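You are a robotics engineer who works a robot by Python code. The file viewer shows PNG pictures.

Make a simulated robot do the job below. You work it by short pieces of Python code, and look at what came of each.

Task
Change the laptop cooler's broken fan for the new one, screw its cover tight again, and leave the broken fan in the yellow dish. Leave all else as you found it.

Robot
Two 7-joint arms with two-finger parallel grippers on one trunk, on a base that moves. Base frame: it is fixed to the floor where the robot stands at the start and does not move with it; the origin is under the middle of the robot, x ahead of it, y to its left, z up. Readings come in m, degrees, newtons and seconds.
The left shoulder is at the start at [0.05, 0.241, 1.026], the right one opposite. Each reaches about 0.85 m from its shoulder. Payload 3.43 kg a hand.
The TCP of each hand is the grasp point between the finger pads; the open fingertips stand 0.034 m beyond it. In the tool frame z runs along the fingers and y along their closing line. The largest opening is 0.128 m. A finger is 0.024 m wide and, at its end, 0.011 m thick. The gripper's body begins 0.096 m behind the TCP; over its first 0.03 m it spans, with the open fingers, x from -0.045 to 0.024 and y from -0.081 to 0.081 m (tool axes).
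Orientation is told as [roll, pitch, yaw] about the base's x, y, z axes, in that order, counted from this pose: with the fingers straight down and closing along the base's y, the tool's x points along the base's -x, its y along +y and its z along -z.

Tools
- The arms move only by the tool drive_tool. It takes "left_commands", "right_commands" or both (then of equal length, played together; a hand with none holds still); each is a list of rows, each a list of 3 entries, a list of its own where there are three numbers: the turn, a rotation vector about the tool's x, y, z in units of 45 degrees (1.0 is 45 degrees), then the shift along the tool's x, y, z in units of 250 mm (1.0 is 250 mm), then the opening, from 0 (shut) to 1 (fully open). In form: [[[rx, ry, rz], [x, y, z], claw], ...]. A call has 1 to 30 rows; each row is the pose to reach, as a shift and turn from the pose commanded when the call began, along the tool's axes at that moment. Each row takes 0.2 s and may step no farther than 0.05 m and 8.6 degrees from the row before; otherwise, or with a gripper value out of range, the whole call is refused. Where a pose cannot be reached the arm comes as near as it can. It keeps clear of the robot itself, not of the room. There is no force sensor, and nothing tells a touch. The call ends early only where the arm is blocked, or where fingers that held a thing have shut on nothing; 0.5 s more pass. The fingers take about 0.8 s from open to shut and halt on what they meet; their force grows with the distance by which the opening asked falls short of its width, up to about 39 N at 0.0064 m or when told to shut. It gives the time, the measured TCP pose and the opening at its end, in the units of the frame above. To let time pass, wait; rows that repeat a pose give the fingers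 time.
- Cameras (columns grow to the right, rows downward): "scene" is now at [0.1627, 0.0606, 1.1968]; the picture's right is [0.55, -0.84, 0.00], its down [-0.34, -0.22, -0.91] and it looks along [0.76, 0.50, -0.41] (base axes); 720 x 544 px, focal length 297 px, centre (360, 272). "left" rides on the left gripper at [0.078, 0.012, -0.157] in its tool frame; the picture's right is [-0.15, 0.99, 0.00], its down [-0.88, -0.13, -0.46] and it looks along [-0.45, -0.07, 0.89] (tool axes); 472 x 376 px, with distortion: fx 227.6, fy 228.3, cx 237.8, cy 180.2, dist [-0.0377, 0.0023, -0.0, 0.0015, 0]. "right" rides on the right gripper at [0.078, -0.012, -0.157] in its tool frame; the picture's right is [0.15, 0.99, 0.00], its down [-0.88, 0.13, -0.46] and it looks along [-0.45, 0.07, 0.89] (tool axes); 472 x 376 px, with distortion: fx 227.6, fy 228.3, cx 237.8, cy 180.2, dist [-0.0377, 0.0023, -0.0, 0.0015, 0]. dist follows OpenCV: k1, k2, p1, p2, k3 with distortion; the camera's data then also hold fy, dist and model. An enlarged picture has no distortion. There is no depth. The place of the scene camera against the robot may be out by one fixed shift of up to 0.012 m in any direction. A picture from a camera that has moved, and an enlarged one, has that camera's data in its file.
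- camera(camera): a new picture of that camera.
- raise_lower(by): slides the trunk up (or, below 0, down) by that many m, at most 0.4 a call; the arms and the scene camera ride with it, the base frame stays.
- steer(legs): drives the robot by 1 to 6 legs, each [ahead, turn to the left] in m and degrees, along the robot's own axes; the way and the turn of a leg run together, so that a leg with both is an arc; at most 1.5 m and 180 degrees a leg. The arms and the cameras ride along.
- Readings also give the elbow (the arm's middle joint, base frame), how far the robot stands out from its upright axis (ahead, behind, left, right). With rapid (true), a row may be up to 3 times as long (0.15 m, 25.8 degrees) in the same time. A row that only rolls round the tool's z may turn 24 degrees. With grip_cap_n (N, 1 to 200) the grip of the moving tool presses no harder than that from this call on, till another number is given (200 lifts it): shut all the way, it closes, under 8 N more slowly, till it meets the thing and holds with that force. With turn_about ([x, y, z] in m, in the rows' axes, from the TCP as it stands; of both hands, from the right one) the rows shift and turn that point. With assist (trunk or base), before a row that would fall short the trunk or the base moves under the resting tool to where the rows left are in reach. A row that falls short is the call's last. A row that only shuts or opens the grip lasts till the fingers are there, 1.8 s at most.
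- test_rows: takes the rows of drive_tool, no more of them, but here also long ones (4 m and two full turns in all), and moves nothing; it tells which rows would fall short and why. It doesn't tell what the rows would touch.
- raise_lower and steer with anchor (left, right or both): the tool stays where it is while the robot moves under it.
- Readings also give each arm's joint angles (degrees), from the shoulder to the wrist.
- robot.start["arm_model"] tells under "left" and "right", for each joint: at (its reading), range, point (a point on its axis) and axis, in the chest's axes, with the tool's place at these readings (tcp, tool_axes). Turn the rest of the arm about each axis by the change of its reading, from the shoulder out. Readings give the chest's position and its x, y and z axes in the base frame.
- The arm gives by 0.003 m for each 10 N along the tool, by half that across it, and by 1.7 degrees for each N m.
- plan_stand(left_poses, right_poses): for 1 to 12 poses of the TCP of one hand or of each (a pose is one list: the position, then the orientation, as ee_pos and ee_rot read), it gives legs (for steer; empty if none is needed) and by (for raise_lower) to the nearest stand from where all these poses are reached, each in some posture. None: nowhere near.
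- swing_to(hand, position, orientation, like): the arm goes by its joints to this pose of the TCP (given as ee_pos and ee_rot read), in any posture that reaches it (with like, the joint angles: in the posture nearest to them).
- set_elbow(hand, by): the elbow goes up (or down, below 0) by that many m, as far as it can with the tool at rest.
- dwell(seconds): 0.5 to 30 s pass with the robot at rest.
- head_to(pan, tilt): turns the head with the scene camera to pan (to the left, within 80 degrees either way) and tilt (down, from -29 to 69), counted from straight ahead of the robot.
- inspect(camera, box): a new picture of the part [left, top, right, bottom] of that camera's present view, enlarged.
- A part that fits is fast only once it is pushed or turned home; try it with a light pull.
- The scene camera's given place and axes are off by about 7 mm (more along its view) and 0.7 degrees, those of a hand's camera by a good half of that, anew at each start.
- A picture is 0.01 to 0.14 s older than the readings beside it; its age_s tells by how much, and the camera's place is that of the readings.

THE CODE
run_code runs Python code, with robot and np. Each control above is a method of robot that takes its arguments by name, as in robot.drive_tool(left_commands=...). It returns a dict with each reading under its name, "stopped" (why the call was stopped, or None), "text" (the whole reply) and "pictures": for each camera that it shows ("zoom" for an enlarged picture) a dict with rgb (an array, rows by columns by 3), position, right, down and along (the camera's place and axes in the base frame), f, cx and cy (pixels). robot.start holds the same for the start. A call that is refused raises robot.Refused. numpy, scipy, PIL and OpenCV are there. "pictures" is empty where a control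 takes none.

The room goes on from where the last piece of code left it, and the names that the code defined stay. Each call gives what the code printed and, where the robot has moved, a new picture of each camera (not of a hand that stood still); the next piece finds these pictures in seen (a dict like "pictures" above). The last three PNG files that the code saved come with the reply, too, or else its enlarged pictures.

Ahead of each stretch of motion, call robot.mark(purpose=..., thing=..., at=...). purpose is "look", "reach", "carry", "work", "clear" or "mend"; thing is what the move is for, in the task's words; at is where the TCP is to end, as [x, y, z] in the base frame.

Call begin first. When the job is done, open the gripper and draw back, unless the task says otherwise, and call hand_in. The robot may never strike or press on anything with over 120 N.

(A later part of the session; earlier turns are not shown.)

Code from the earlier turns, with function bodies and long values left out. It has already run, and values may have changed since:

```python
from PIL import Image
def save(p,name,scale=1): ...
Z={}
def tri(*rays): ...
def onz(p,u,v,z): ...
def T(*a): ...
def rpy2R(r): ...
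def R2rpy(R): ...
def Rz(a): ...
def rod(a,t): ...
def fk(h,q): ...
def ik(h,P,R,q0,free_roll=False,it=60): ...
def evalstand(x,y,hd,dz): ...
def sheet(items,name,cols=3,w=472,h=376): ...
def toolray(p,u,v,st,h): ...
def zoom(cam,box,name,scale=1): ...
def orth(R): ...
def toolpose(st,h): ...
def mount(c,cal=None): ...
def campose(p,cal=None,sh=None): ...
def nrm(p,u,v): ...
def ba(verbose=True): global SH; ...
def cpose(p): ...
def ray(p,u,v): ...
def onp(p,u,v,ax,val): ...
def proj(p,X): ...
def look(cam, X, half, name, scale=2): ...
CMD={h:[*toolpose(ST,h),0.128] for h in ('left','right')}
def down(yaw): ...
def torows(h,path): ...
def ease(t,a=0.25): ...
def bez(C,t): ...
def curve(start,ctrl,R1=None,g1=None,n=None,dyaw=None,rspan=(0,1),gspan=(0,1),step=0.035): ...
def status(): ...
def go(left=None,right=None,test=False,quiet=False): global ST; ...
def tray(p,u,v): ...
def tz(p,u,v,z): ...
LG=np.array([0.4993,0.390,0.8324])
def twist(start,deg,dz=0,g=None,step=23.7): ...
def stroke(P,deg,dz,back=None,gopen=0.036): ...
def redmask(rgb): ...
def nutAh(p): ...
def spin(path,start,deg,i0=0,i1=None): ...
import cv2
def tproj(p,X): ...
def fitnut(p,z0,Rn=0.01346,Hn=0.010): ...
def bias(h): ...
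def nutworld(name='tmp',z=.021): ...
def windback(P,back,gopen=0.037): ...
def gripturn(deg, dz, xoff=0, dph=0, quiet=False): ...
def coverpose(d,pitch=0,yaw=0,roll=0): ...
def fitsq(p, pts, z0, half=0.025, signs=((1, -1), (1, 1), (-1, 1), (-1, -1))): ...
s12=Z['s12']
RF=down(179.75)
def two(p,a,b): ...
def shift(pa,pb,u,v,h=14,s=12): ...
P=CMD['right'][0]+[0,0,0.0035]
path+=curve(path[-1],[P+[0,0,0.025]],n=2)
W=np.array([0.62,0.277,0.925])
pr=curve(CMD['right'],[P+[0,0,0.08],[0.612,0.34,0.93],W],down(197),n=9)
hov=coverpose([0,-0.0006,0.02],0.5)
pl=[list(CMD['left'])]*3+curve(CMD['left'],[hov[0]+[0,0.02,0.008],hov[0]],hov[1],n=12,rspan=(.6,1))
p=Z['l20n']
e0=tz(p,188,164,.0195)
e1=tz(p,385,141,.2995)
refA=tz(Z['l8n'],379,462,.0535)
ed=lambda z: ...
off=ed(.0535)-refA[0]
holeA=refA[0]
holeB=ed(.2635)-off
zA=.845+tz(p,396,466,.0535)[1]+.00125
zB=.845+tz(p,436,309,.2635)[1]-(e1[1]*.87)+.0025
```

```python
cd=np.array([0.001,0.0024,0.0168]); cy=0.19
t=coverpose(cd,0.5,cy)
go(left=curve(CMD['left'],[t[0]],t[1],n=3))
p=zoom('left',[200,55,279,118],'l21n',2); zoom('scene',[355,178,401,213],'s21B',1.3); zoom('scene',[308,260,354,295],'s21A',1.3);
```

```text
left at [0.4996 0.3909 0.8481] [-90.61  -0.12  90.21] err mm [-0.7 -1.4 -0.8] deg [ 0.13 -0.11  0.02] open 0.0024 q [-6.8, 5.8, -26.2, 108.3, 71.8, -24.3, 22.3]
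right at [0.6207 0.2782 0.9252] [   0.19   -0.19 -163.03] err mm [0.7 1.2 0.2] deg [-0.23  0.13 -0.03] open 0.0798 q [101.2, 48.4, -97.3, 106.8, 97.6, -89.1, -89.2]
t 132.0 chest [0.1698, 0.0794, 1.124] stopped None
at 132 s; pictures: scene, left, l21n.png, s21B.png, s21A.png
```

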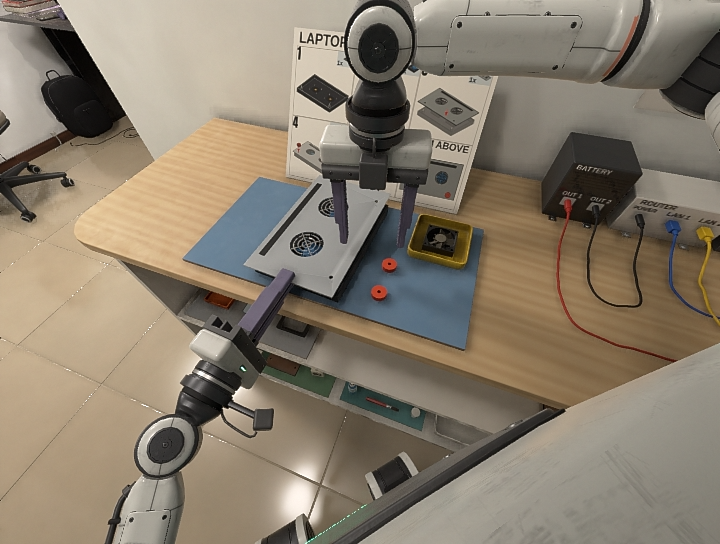

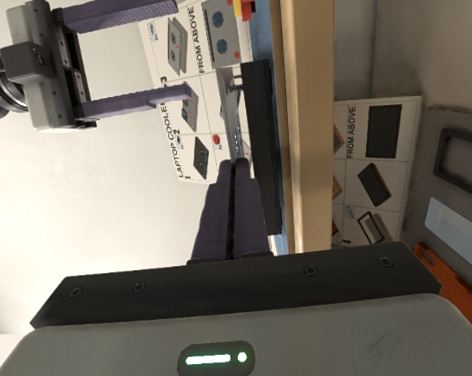

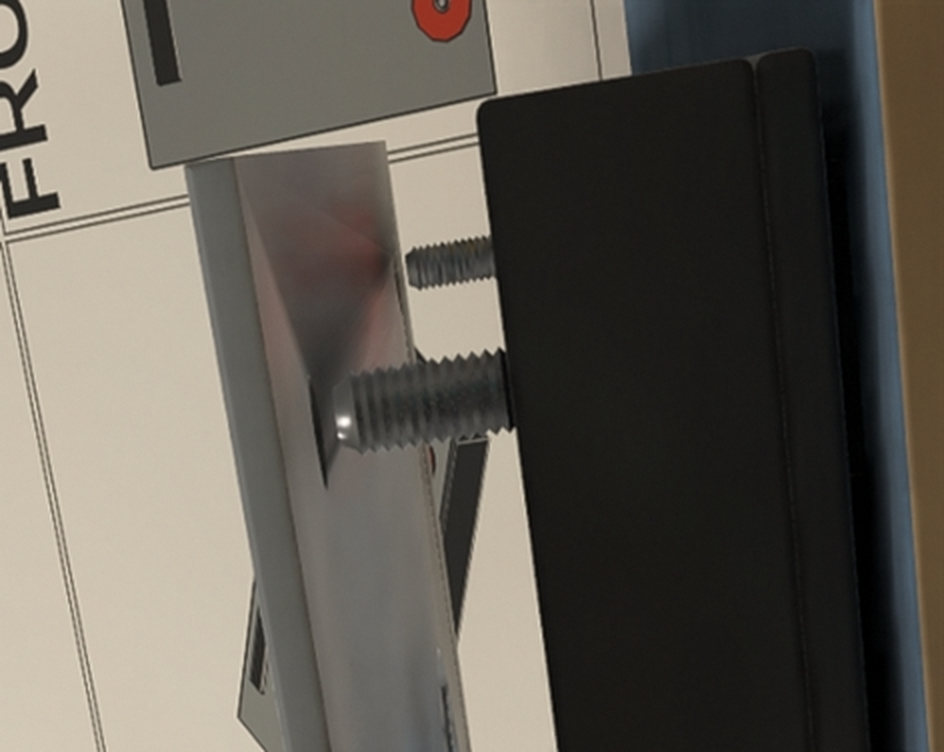

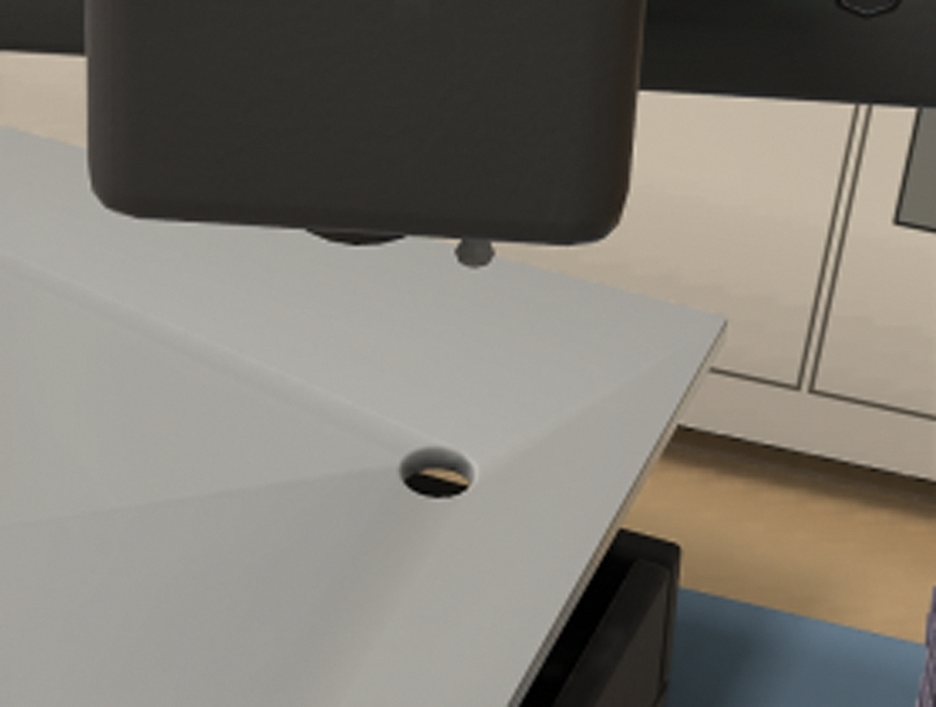

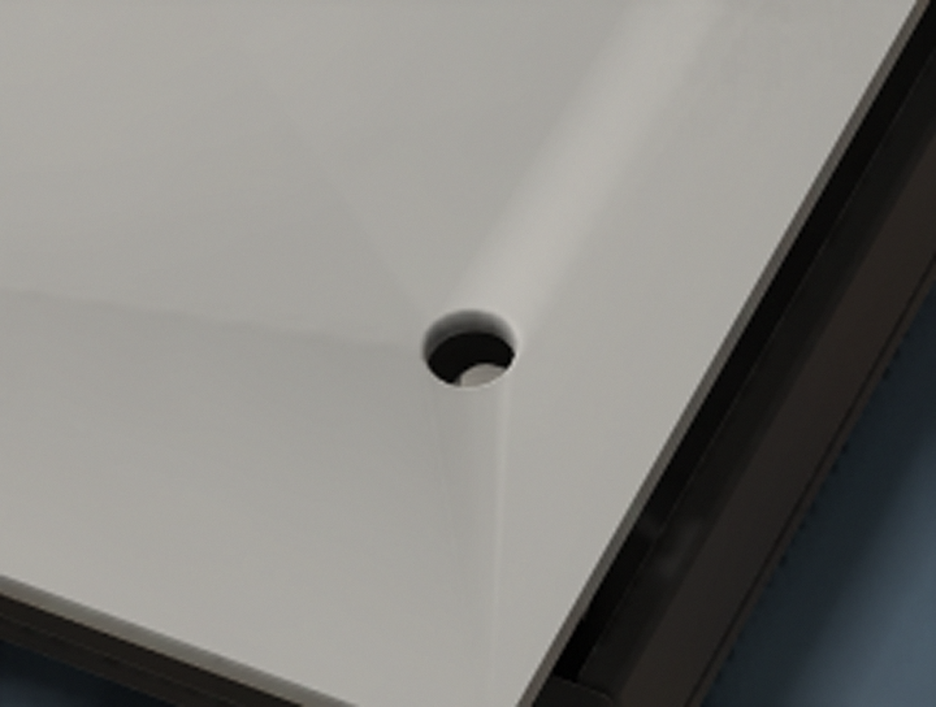

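```python
p=Z['l21n']; A=tz(p,336,415,.0535);B=tz(p,407,268,.2635); hA=tz(p,318,433,.0535)
print(A,B,hA,'need dy mm',(holeA-A[0])*1000,(holeB-B[0])*1000)
zA=.845+A[1]-hA[1]+.0025
print('stud minus hole (head camera)',onz(Z['s21A'],485,382,.845)-onz(Z['s21A'],470,348,zA))
```

```text
[0.0687 0.0034 0.0535] [0.0691 0.0064 0.2635] [0.0677 0.0019 0.0535] need dy mm -1.0655297412331537 -2.1742962656802063
stud minus hole (head camera) [-0.0001 -0.0011 -0.004 ]
at 132 s; pictures: none, as the robot has not moved
```

```python
cd=np.array([0.001,0.0015,0.0168]); cy=-0.05
path=[coverpose(cd-[0,0,d],0.5,cy) for d in (0,0.0005,0.002,0.0035,0.005)]
go(left=path)
p=zoom('left',[200,55,279,118],'l22n',2); zoom('scene',[355,178,401,213],'s22B',1.3); zoom('scene',[308,260,354,295],'s22A',1.3);
```

```text
left at [0.5004 0.3914 0.8447] [-90.79   0.09  90.09] err mm [ 0.1 -0.1  0.7] deg [-0.09 -0.29  0.14] open 0.0024 q [-6.4, 6.1, -26.5, 107.4, 73.8, -23.8, 20.8]
right at [0.6208 0.2782 0.9253] [   0.18   -0.13 -163.02] err mm [0.8 1.2 0.3] deg [-0.21  0.07 -0.02] open 0.0798 q [101.2, 48.4, -97.3, 106.8, 97.5, -89.1, -89.2]
t 133.4 chest [0.1696, 0.0793, 1.124] stopped None
at 133 s; pictures: scene, l22n.png, s22B.png, s22A.png
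```

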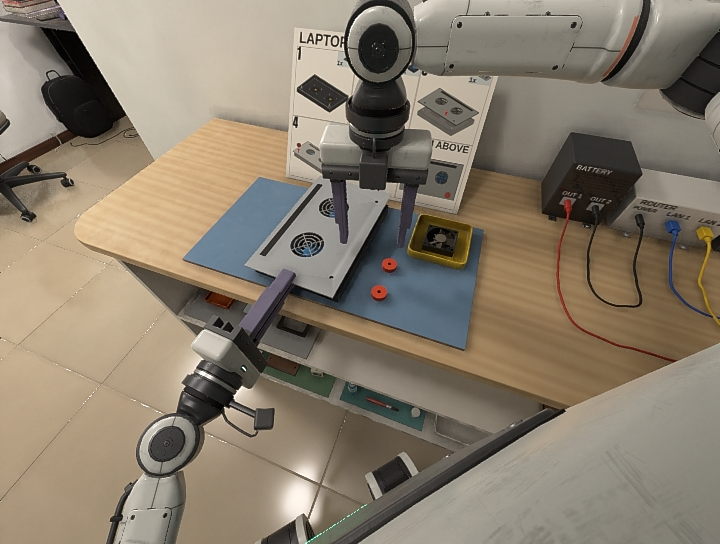

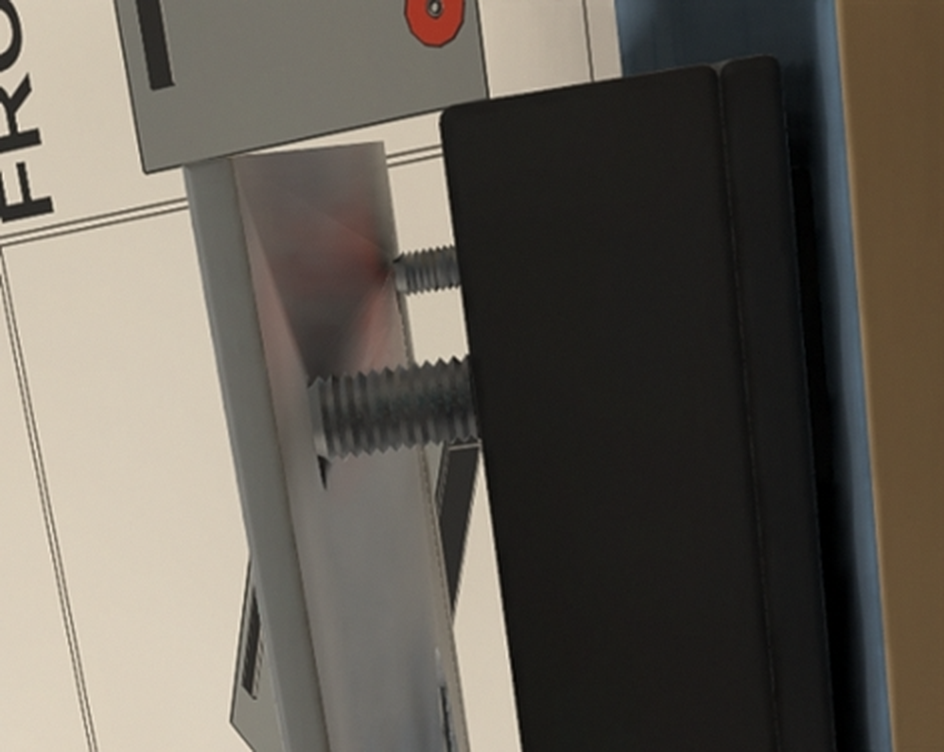

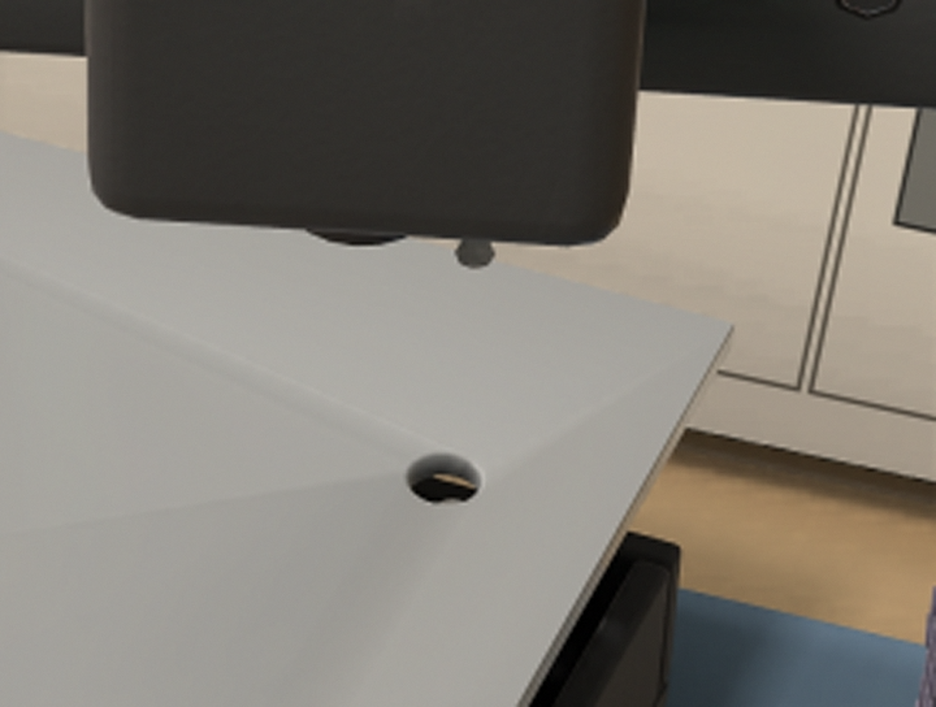

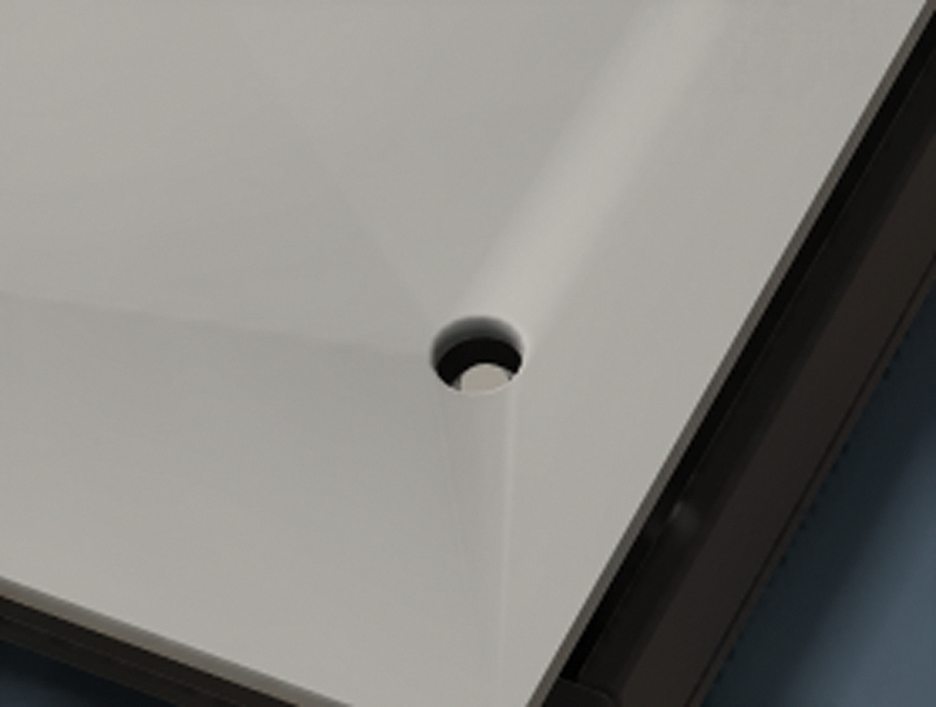

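```python
p=Z['l22n']; d=shift(Z['l21n'],p,790,70,12,22); print(d)
# stud tips follow the base in the side view
bw=lambda q,u,v:tz(q,u,v,.0345)
print('base corner',bw(Z['l21n'],478,100),bw(p,440,109), 'clamped', bw(Z['l8n'],494,156))
A2=tz(p,330,418,.0535);B2=tz(p,405,275,.2635); print(A2,B2,'need dy mm',(holeA-A2[0])*1000,(holeB-B2[0])*1000)
for zz in (.8462,.847): print(zz,'stud minus hole',onz(Z['s22A'],485,382,.845)-onz(Z['s22A'],477,354,zz), onz(Z['s22B'],453,511,.845)-onz(Z['s22B'],444,478,zz))
Image.fromarray(np.hstack([Z['s21A']['rgb'][220:320,315:415],Z['s22A']['rgb'][220:320,315:415],Z['s22B']['rgb'][320:420,290:390]])).resize((1500,500),Image.BICUBIC).save('a.png')
zoom('left',[215,180,294,243],'l22c',2); zoom('scene',[235,175,405,305],'s22',2);
```

```text
[-17.5835   3.2668   0.9356]
base corner [0.0875 0.0165 0.0345] [0.0874 0.014  0.0345] clamped [0.0865 0.0018 0.0345]
[0.0686 0.003  0.0535] [0.0682 0.006  0.2635] need dy mm -0.9260060645337326 -1.3073689444787762
0.8462 stud minus hole [-0.0016 -0.0014 -0.0012] [-0.0031 -0.0022 -0.0012]
0.847 stud minus hole [-0.0011 -0.0011 -0.002 ] [-0.0022 -0.0019 -0.002 ]
at 133 s; pictures: a.png, l22c.png, s22.png
```

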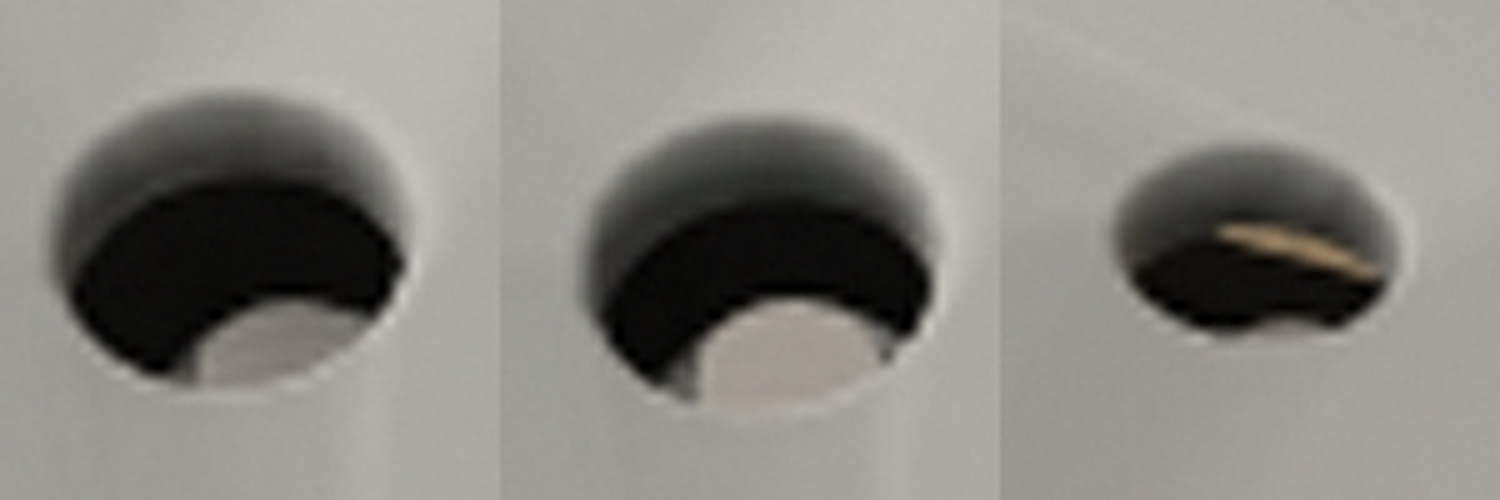

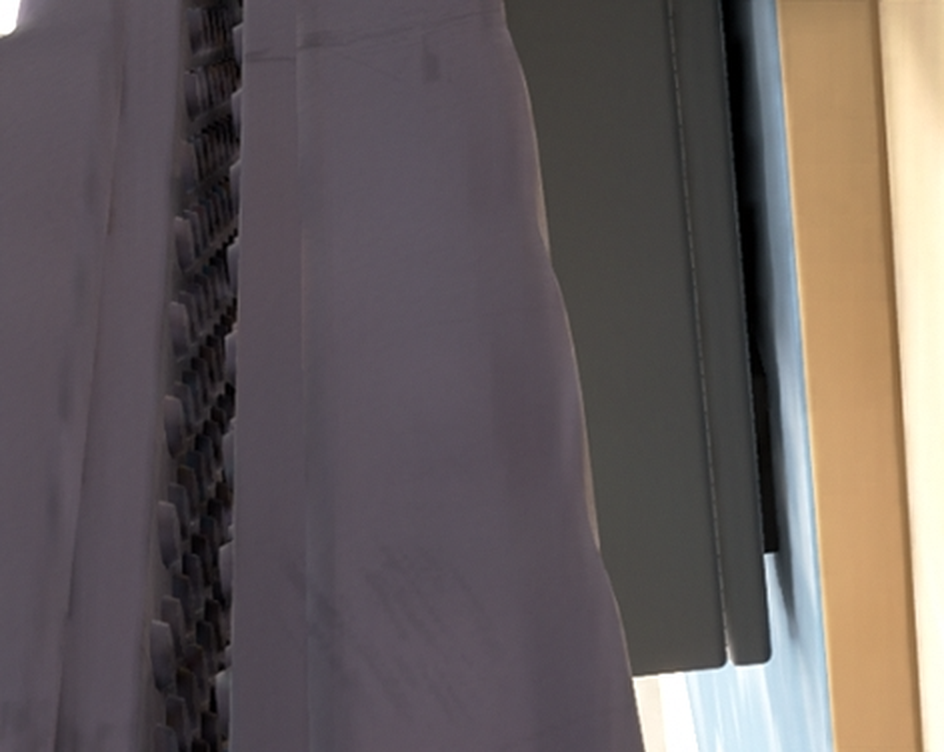

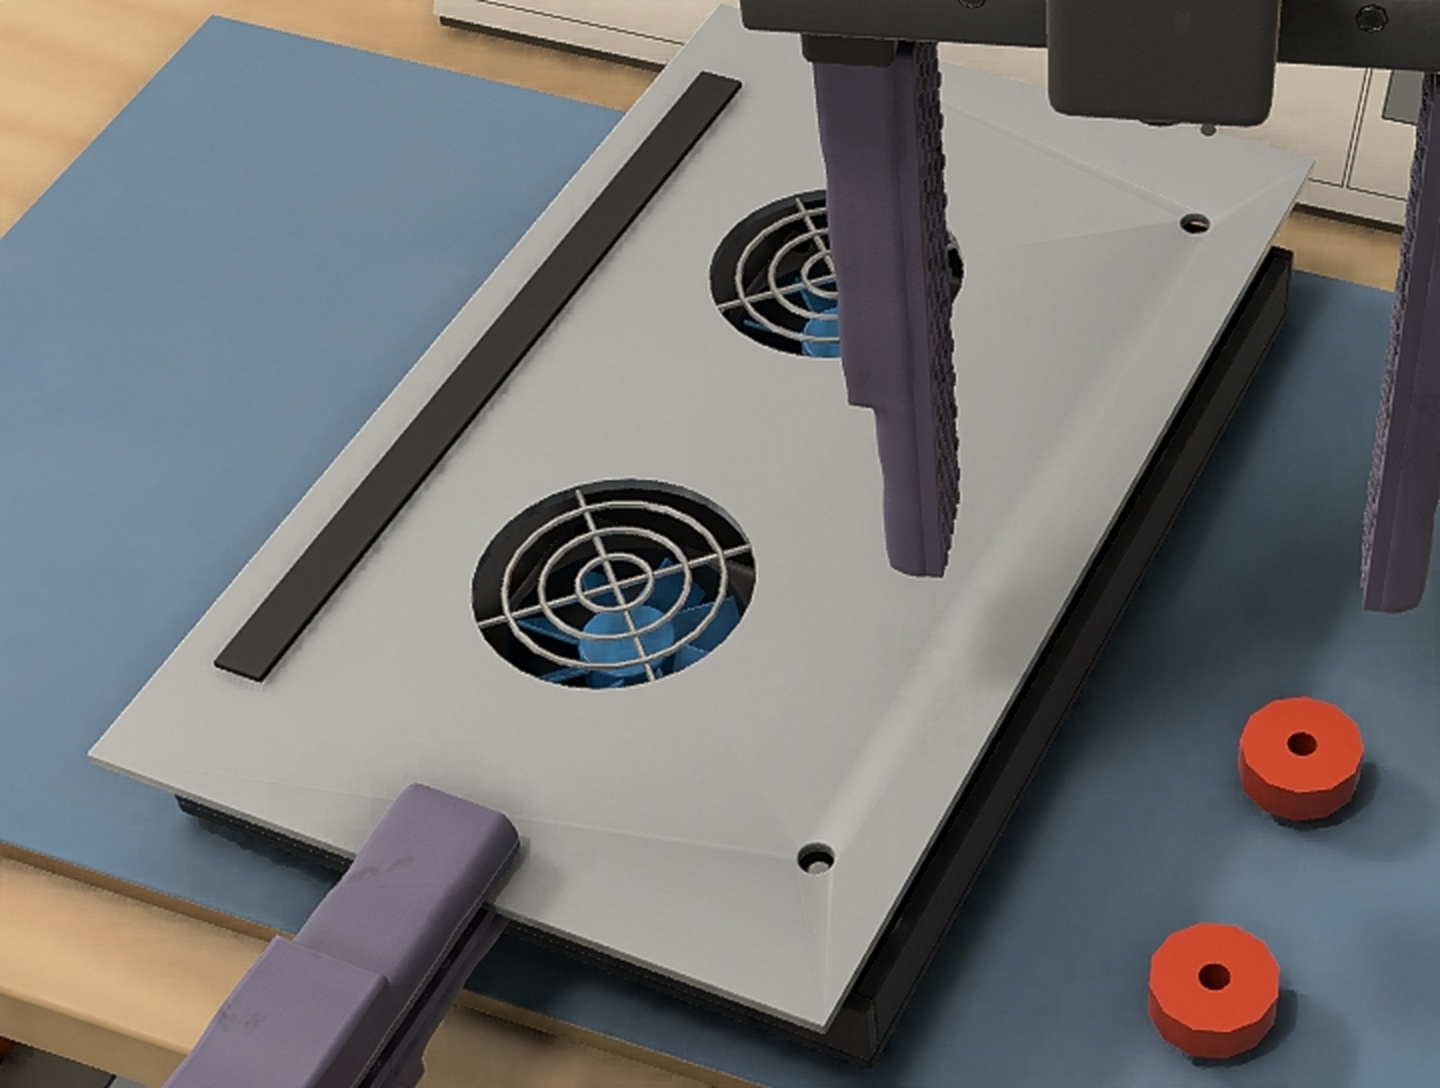

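```python
cd=np.array([0.0001,0.0004,0.0118]); cy=-0.15
path=[coverpose(cd-[0,0,d],0.5,cy) for d in (0,0.0005,0.002,0.004)]
go(left=path)
p=zoom('left',[200,55,279,118],'l23n',2); zoom('scene',[355,178,401,213],'s23B',1.3); zoom('scene',[308,260,354,295],'s23A',1.3);
```

```text
left at [0.4996 0.3901 0.8401] [-90.65  -0.15  90.15] err mm [ 0.2 -0.4  0.2] deg [ 0.15 -0.15  0.29] open 0.0024 q [-6.6, 6.4, -26.8, 106.9, 75.0, -23.2, 19.3]
right at [0.6207 0.2782 0.9252] [   0.19   -0.19 -163.03] err mm [0.7 1.2 0.2] deg [-0.23  0.13 -0.03] open 0.0798 q [101.2, 48.4, -97.3, 106.8, 97.6, -89.1, -89.2]
t 134.5 chest [0.1698, 0.0794, 1.124] stopped None
at 135 s; pictures: scene, left, l23n.png, s23B.png, s23A.png
```

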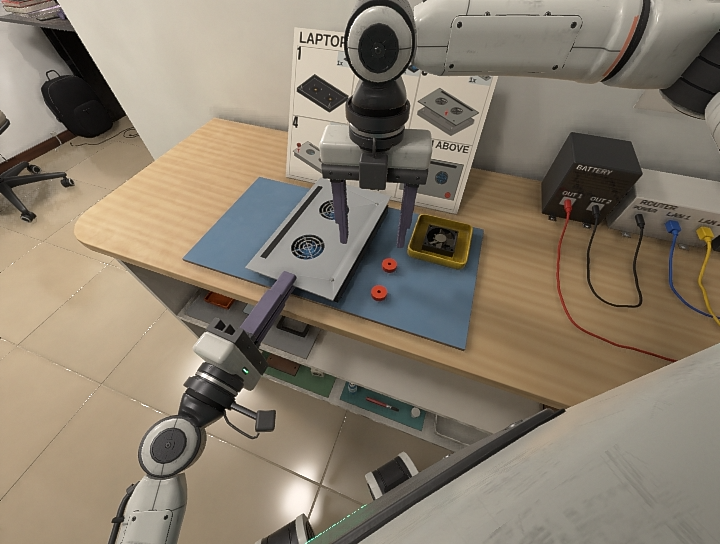

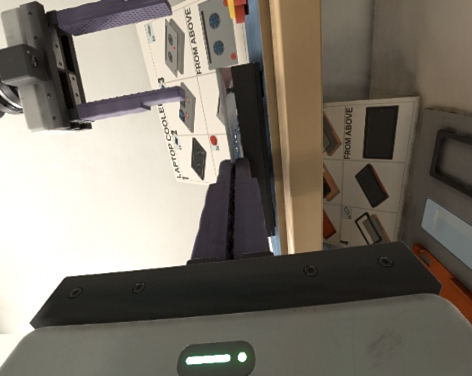

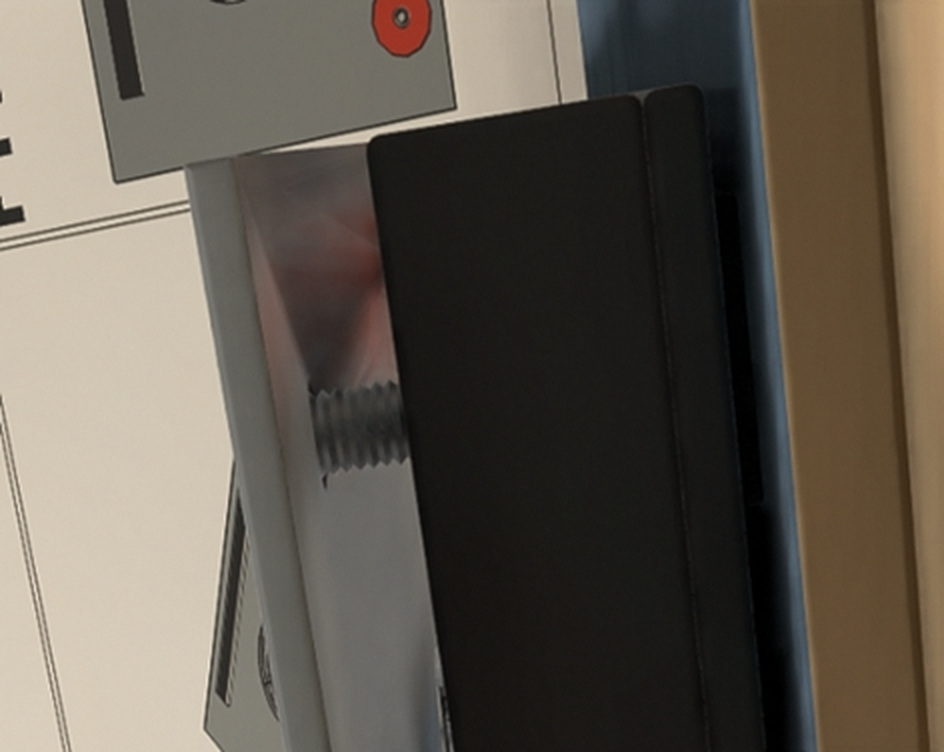

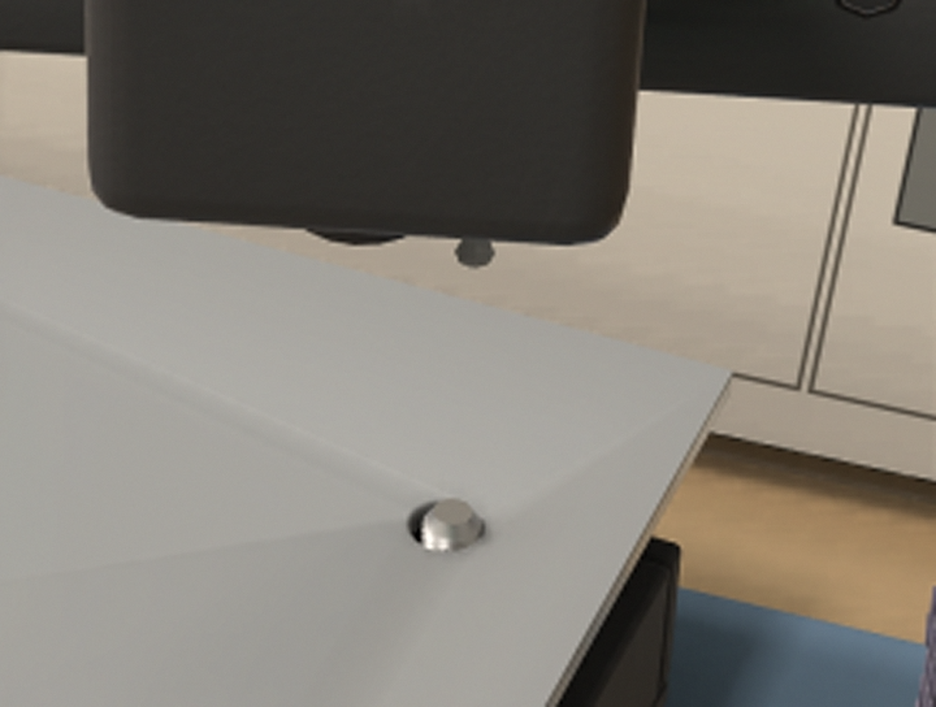

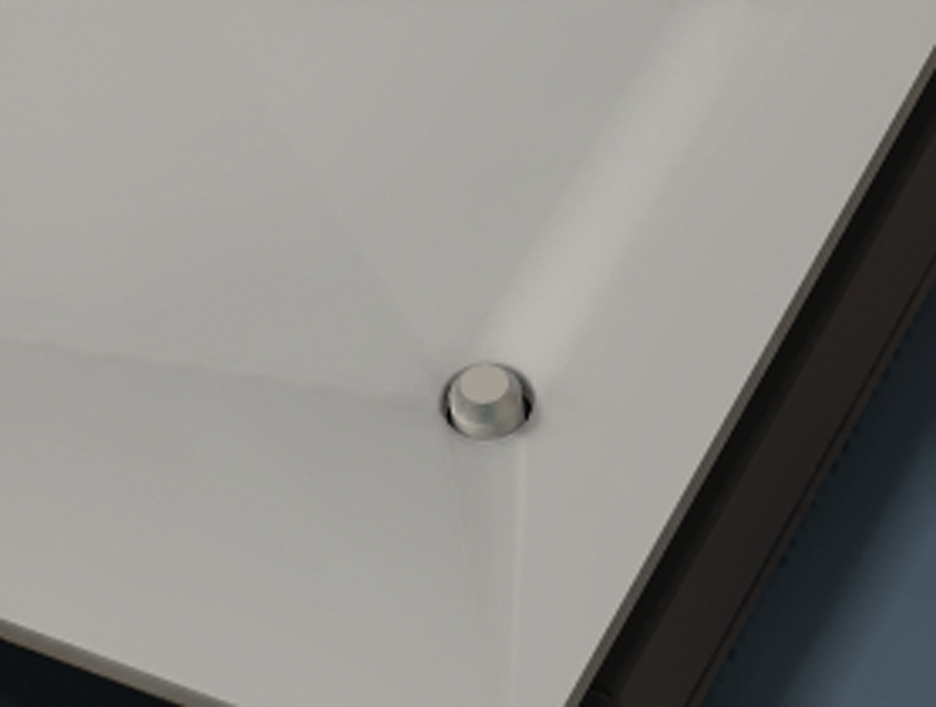

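```python
path=[coverpose([0.0,0.0001,0.0078*(1-e)-0.0002*e],0.5*(1-e*e),-0.28) for e in (0.25,0.5,0.75,0.92,1)]
go(left=path)
zoom('left',[180,55,259,118],'l24n',2); zoom('scene',[355,188,401,223],'s24B',1.3); zoom('scene',[308,268,354,303],'s24A',1.3); zoom('scene',[235,175,405,305],'s24',2); zoom('left',[215,180,294,243],'l24c',2)
QA=np.array([0.5753,0.2448,0.8432])
robot.mark(purpose='reach',thing='near thumb nut',at=list(QA))
go(right=curve(CMD['right'],[QA+[0,0,0.065],QA+[0,0,0.021]],down(227.3),0.042,n=7,gspan=(0,.7)))
x,ph,e=fitnut(zoom('right',[195,125,285,197],'r25',2),.042); print(x,ph,e)
sheet([Z[k] for k in ('s24A','s24B','l24n','r25')],'a.png',2,720,544); save(Z['s24'],'b.png',2)
```

```text
left at [0.4999 0.3904 0.8334] [-90.47  -0.15  89.85] err mm [0.6 0.2 1.2] deg [ 0.15 -0.47  0.13] open 0.0024 q [-6.2, 6.9, -27.2, 105.6, 77.9, -22.8, 16.7]
right at [0.6207 0.2781 0.9253] [   0.18   -0.12 -163.03] err mm [0.7 1.1 0.3] deg [-0.21  0.06 -0.02] open 0.0798 q [101.2, 48.4, -97.3, 106.8, 97.5, -89.1, -89.2]
t 135.6 chest [0.1695, 0.0792, 1.124] stopped None
left at [0.4993 0.3903 0.8334] [-90.33   0.02  89.89] err mm [-0.   0.1  1.2] deg [-0.03 -0.33  0.17] open 0.0024 q [-6.4, 6.8, -27.3, 105.5, 77.7, -22.6, 16.7]
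right at [0.5737 0.2453 0.8628] [   0.08    0.05 -132.62] err mm [-1.6  0.5 -1.4] deg [-0.01 -0.09  0.08] open 0.0419 q [94.7, 51.5, -100.8, 119.9, 88.9, -82.4, -109.2]
t 137.4 chest [0.1682, 0.0806, 1.1256] stopped None
[0.0016 0.0003 0.0395] 15.338759131122112 0.18129145631804278
at 137 s; pictures: scene, right, left, r25.png, a.png, b.png
```

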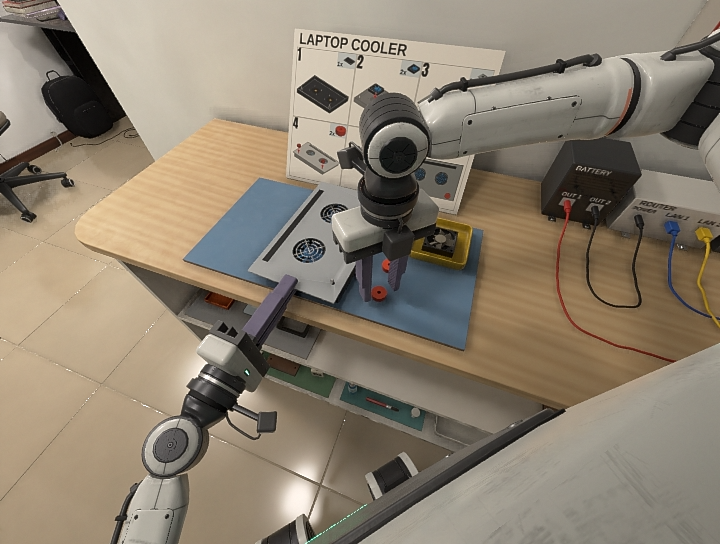

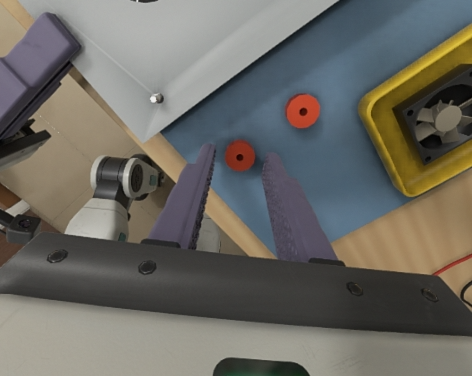

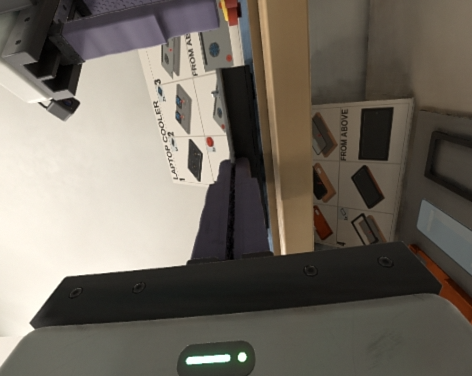

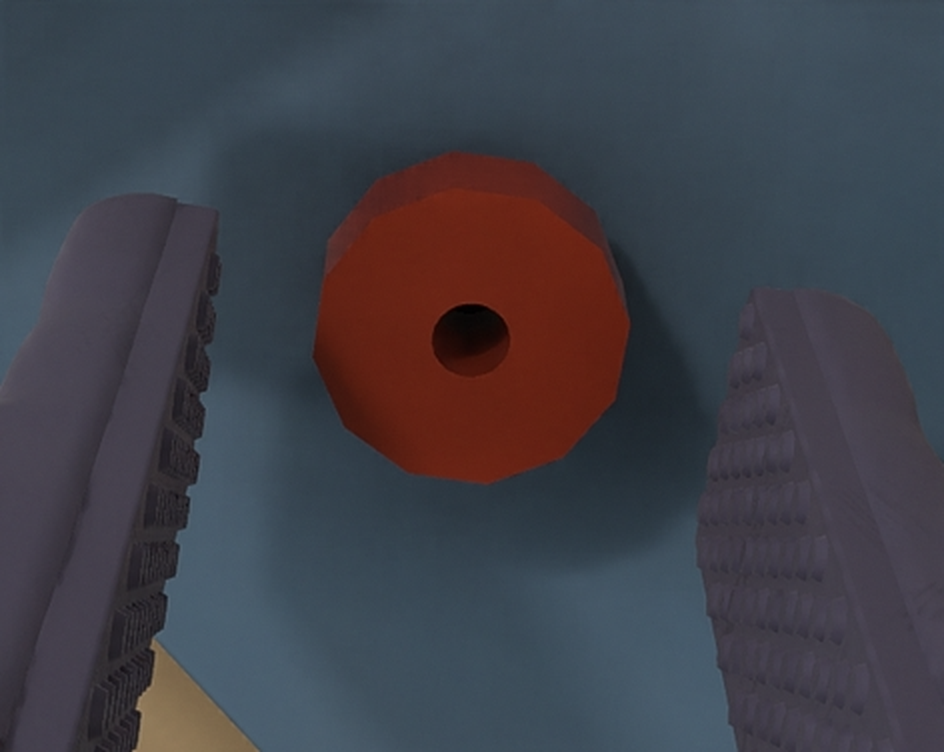

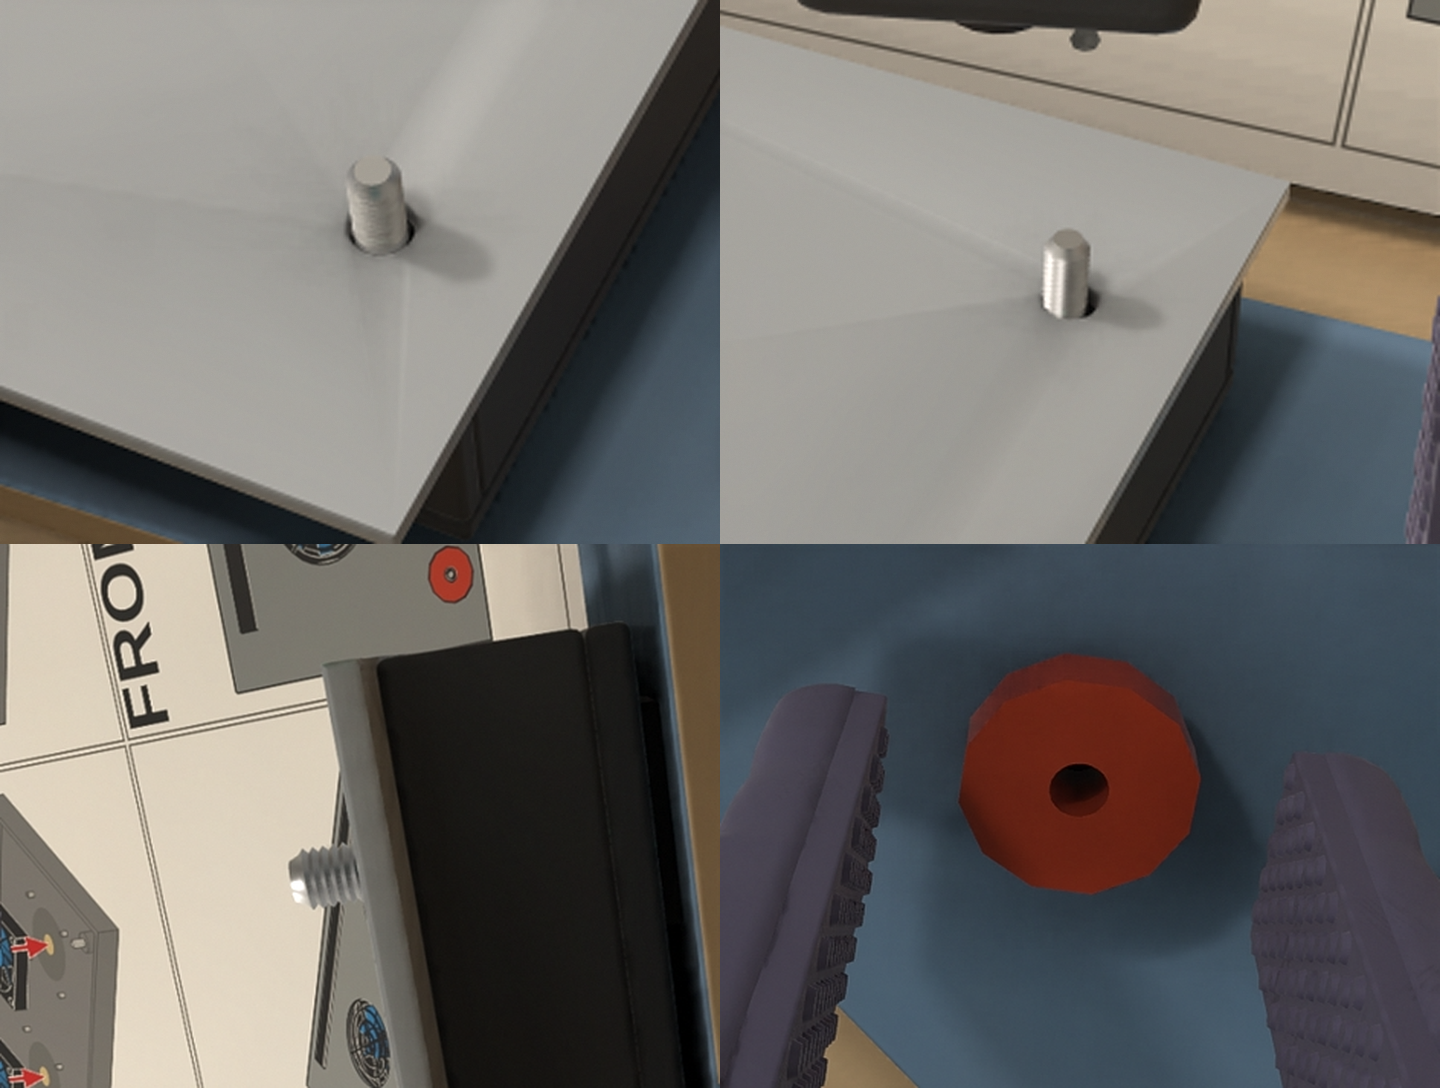

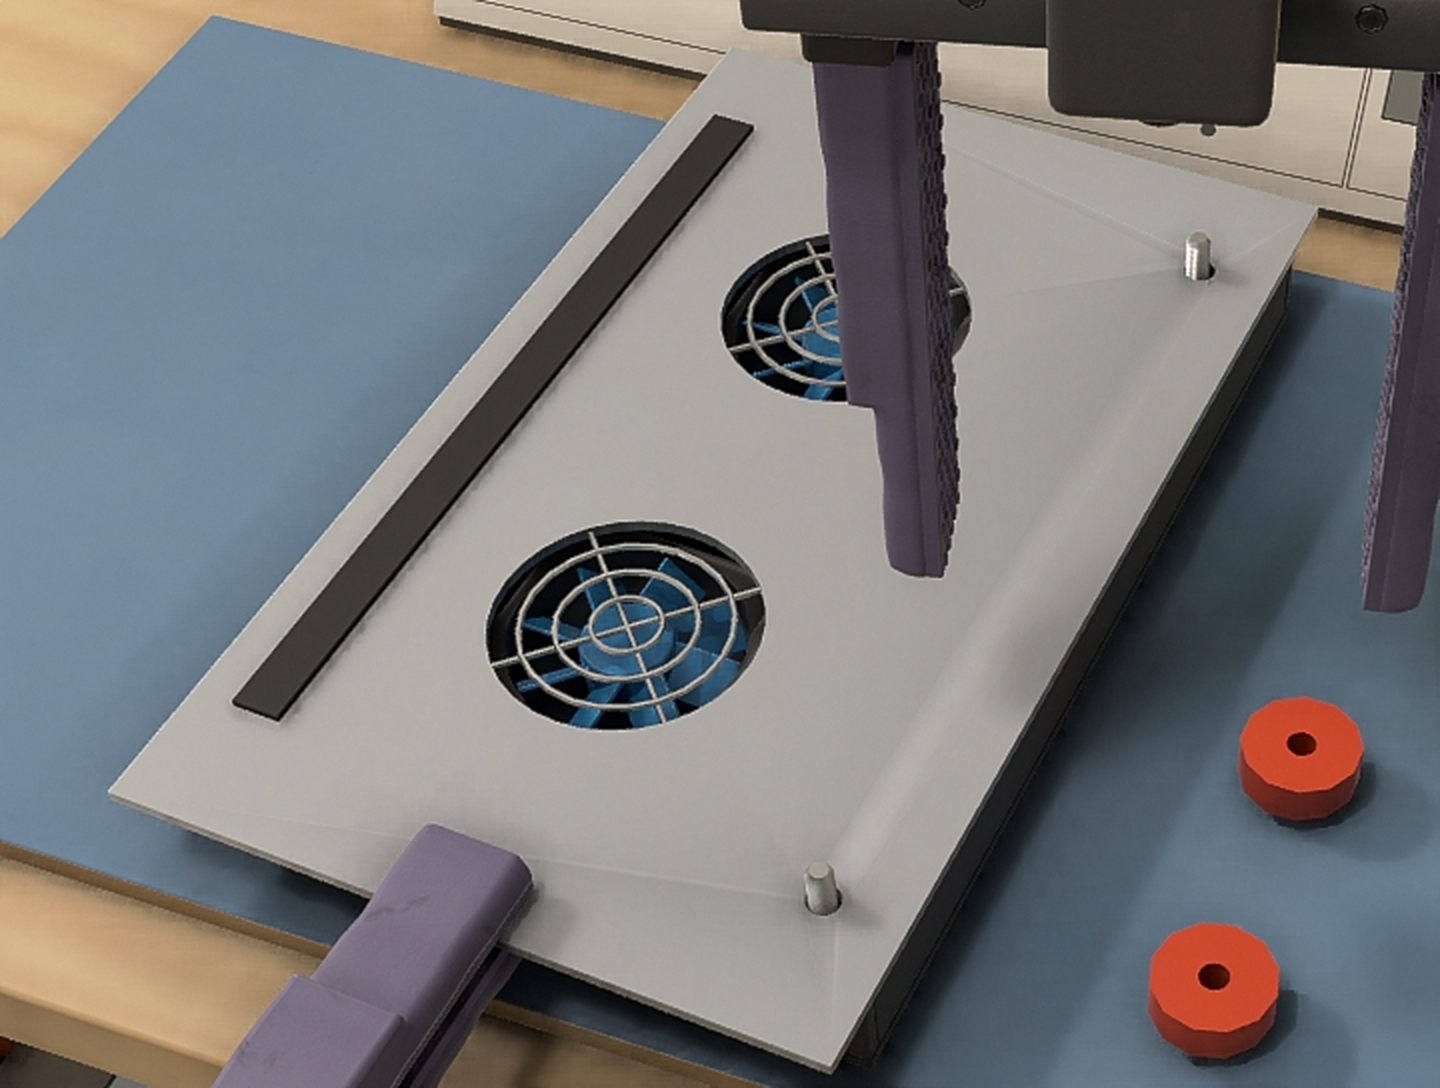

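```python
zoom('right',[105,78,200,154],'r25s',2.5)
P,R,_=CMD['right']; tgt=P+R@(x+[-0.0006,0.0001,0.0016]-[0,0,0.0212]); print(tgt)
path=curve(CMD['right'],[tgt+[0,0,.01],tgt],n=3); path+=[[tgt,R,0.042],[tgt,R,0.0]]
go(left=[coverpose([0,0.0002,-0.0002],0.15,-0.14)],right=path)
w,xn,ph=nutworld('r26'); print(w,xn,ph)
SA=np.array([0.5537,0.3229]); R1=down(285)
tg=np.r_[SA,0.8497+0.014]-R1@xn-[0.0002,0.0003,0.0003]; print(tg)
P=CMD['right'][0]
path=curve(CMD['right'],[P+[0,0,0.065],tg+[0,0,0.035],tg],n=11); spin(path,CMD['right'],57.7,1,9)
robot.mark(purpose='carry',thing='near thumb nut',at=list(tg-[0,0,.009]))
go(right=path)
print(nutworld('r27')); zoom('right',[180,125,285,209],'r27w',2.5); zoom('left',[180,55,259,118],'l27n',2); save(Z['r25s'],'a.png',2.5)
```

```text
[0.5762 0.2452 0.8443]
left at [0.5002 0.3898 0.8332] [-90.3    0.    89.91] err mm [ 0.9 -0.4  1.1] deg [-0.   -0.15  0.05] open 0.0024 q [-6.4, 6.8, -27.2, 105.6, 77.4, -22.7, 17.0]
right at [0.5772 0.2448 0.8434] [   0.18   -0.   -132.66] err mm [ 0.9 -0.4 -1. ] deg [-0.13 -0.13  0.04] open 0.0257 q [93.8, 51.1, -103.5, 119.1, 86.9, -79.8, -109.4]
t 139.1 chest [0.1699, 0.0792, 1.1249] stopped None
[0.5766 0.2439 0.8223] [-0.0011  0.0002  0.0211] 15.196281621215185
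[0.5531 0.3236 0.8845]
left at [0.4997 0.3888 0.833 ] [-90.27   0.03  89.83] err mm [ 0.4 -1.5  0.9] deg [-0.03 -0.12 -0.03] open 0.0024 q [-6.4, 6.8, -27.2, 105.9, 76.7, -22.9, 17.8]
right at [0.5522 0.3228 0.8847] [  0.26   0.15 -75.06] err mm [-0.8 -0.8  0.2] deg [ 0.21 -0.21 -0.06] open 0.0257 q [96.2, 36.3, -98.1, 106.6, 93.3, -84.3, -165.2]
t 141.7 chest [0.1692, 0.0781, 1.1232] stopped None
(array([0.5525, 0.3222, 0.8645]), array([-0.0007,  0.    ,  0.0202]), np.float64(15.094298881502594))
at 142 s; pictures: scene, right, r27w.png, l27n.png, a.png
```

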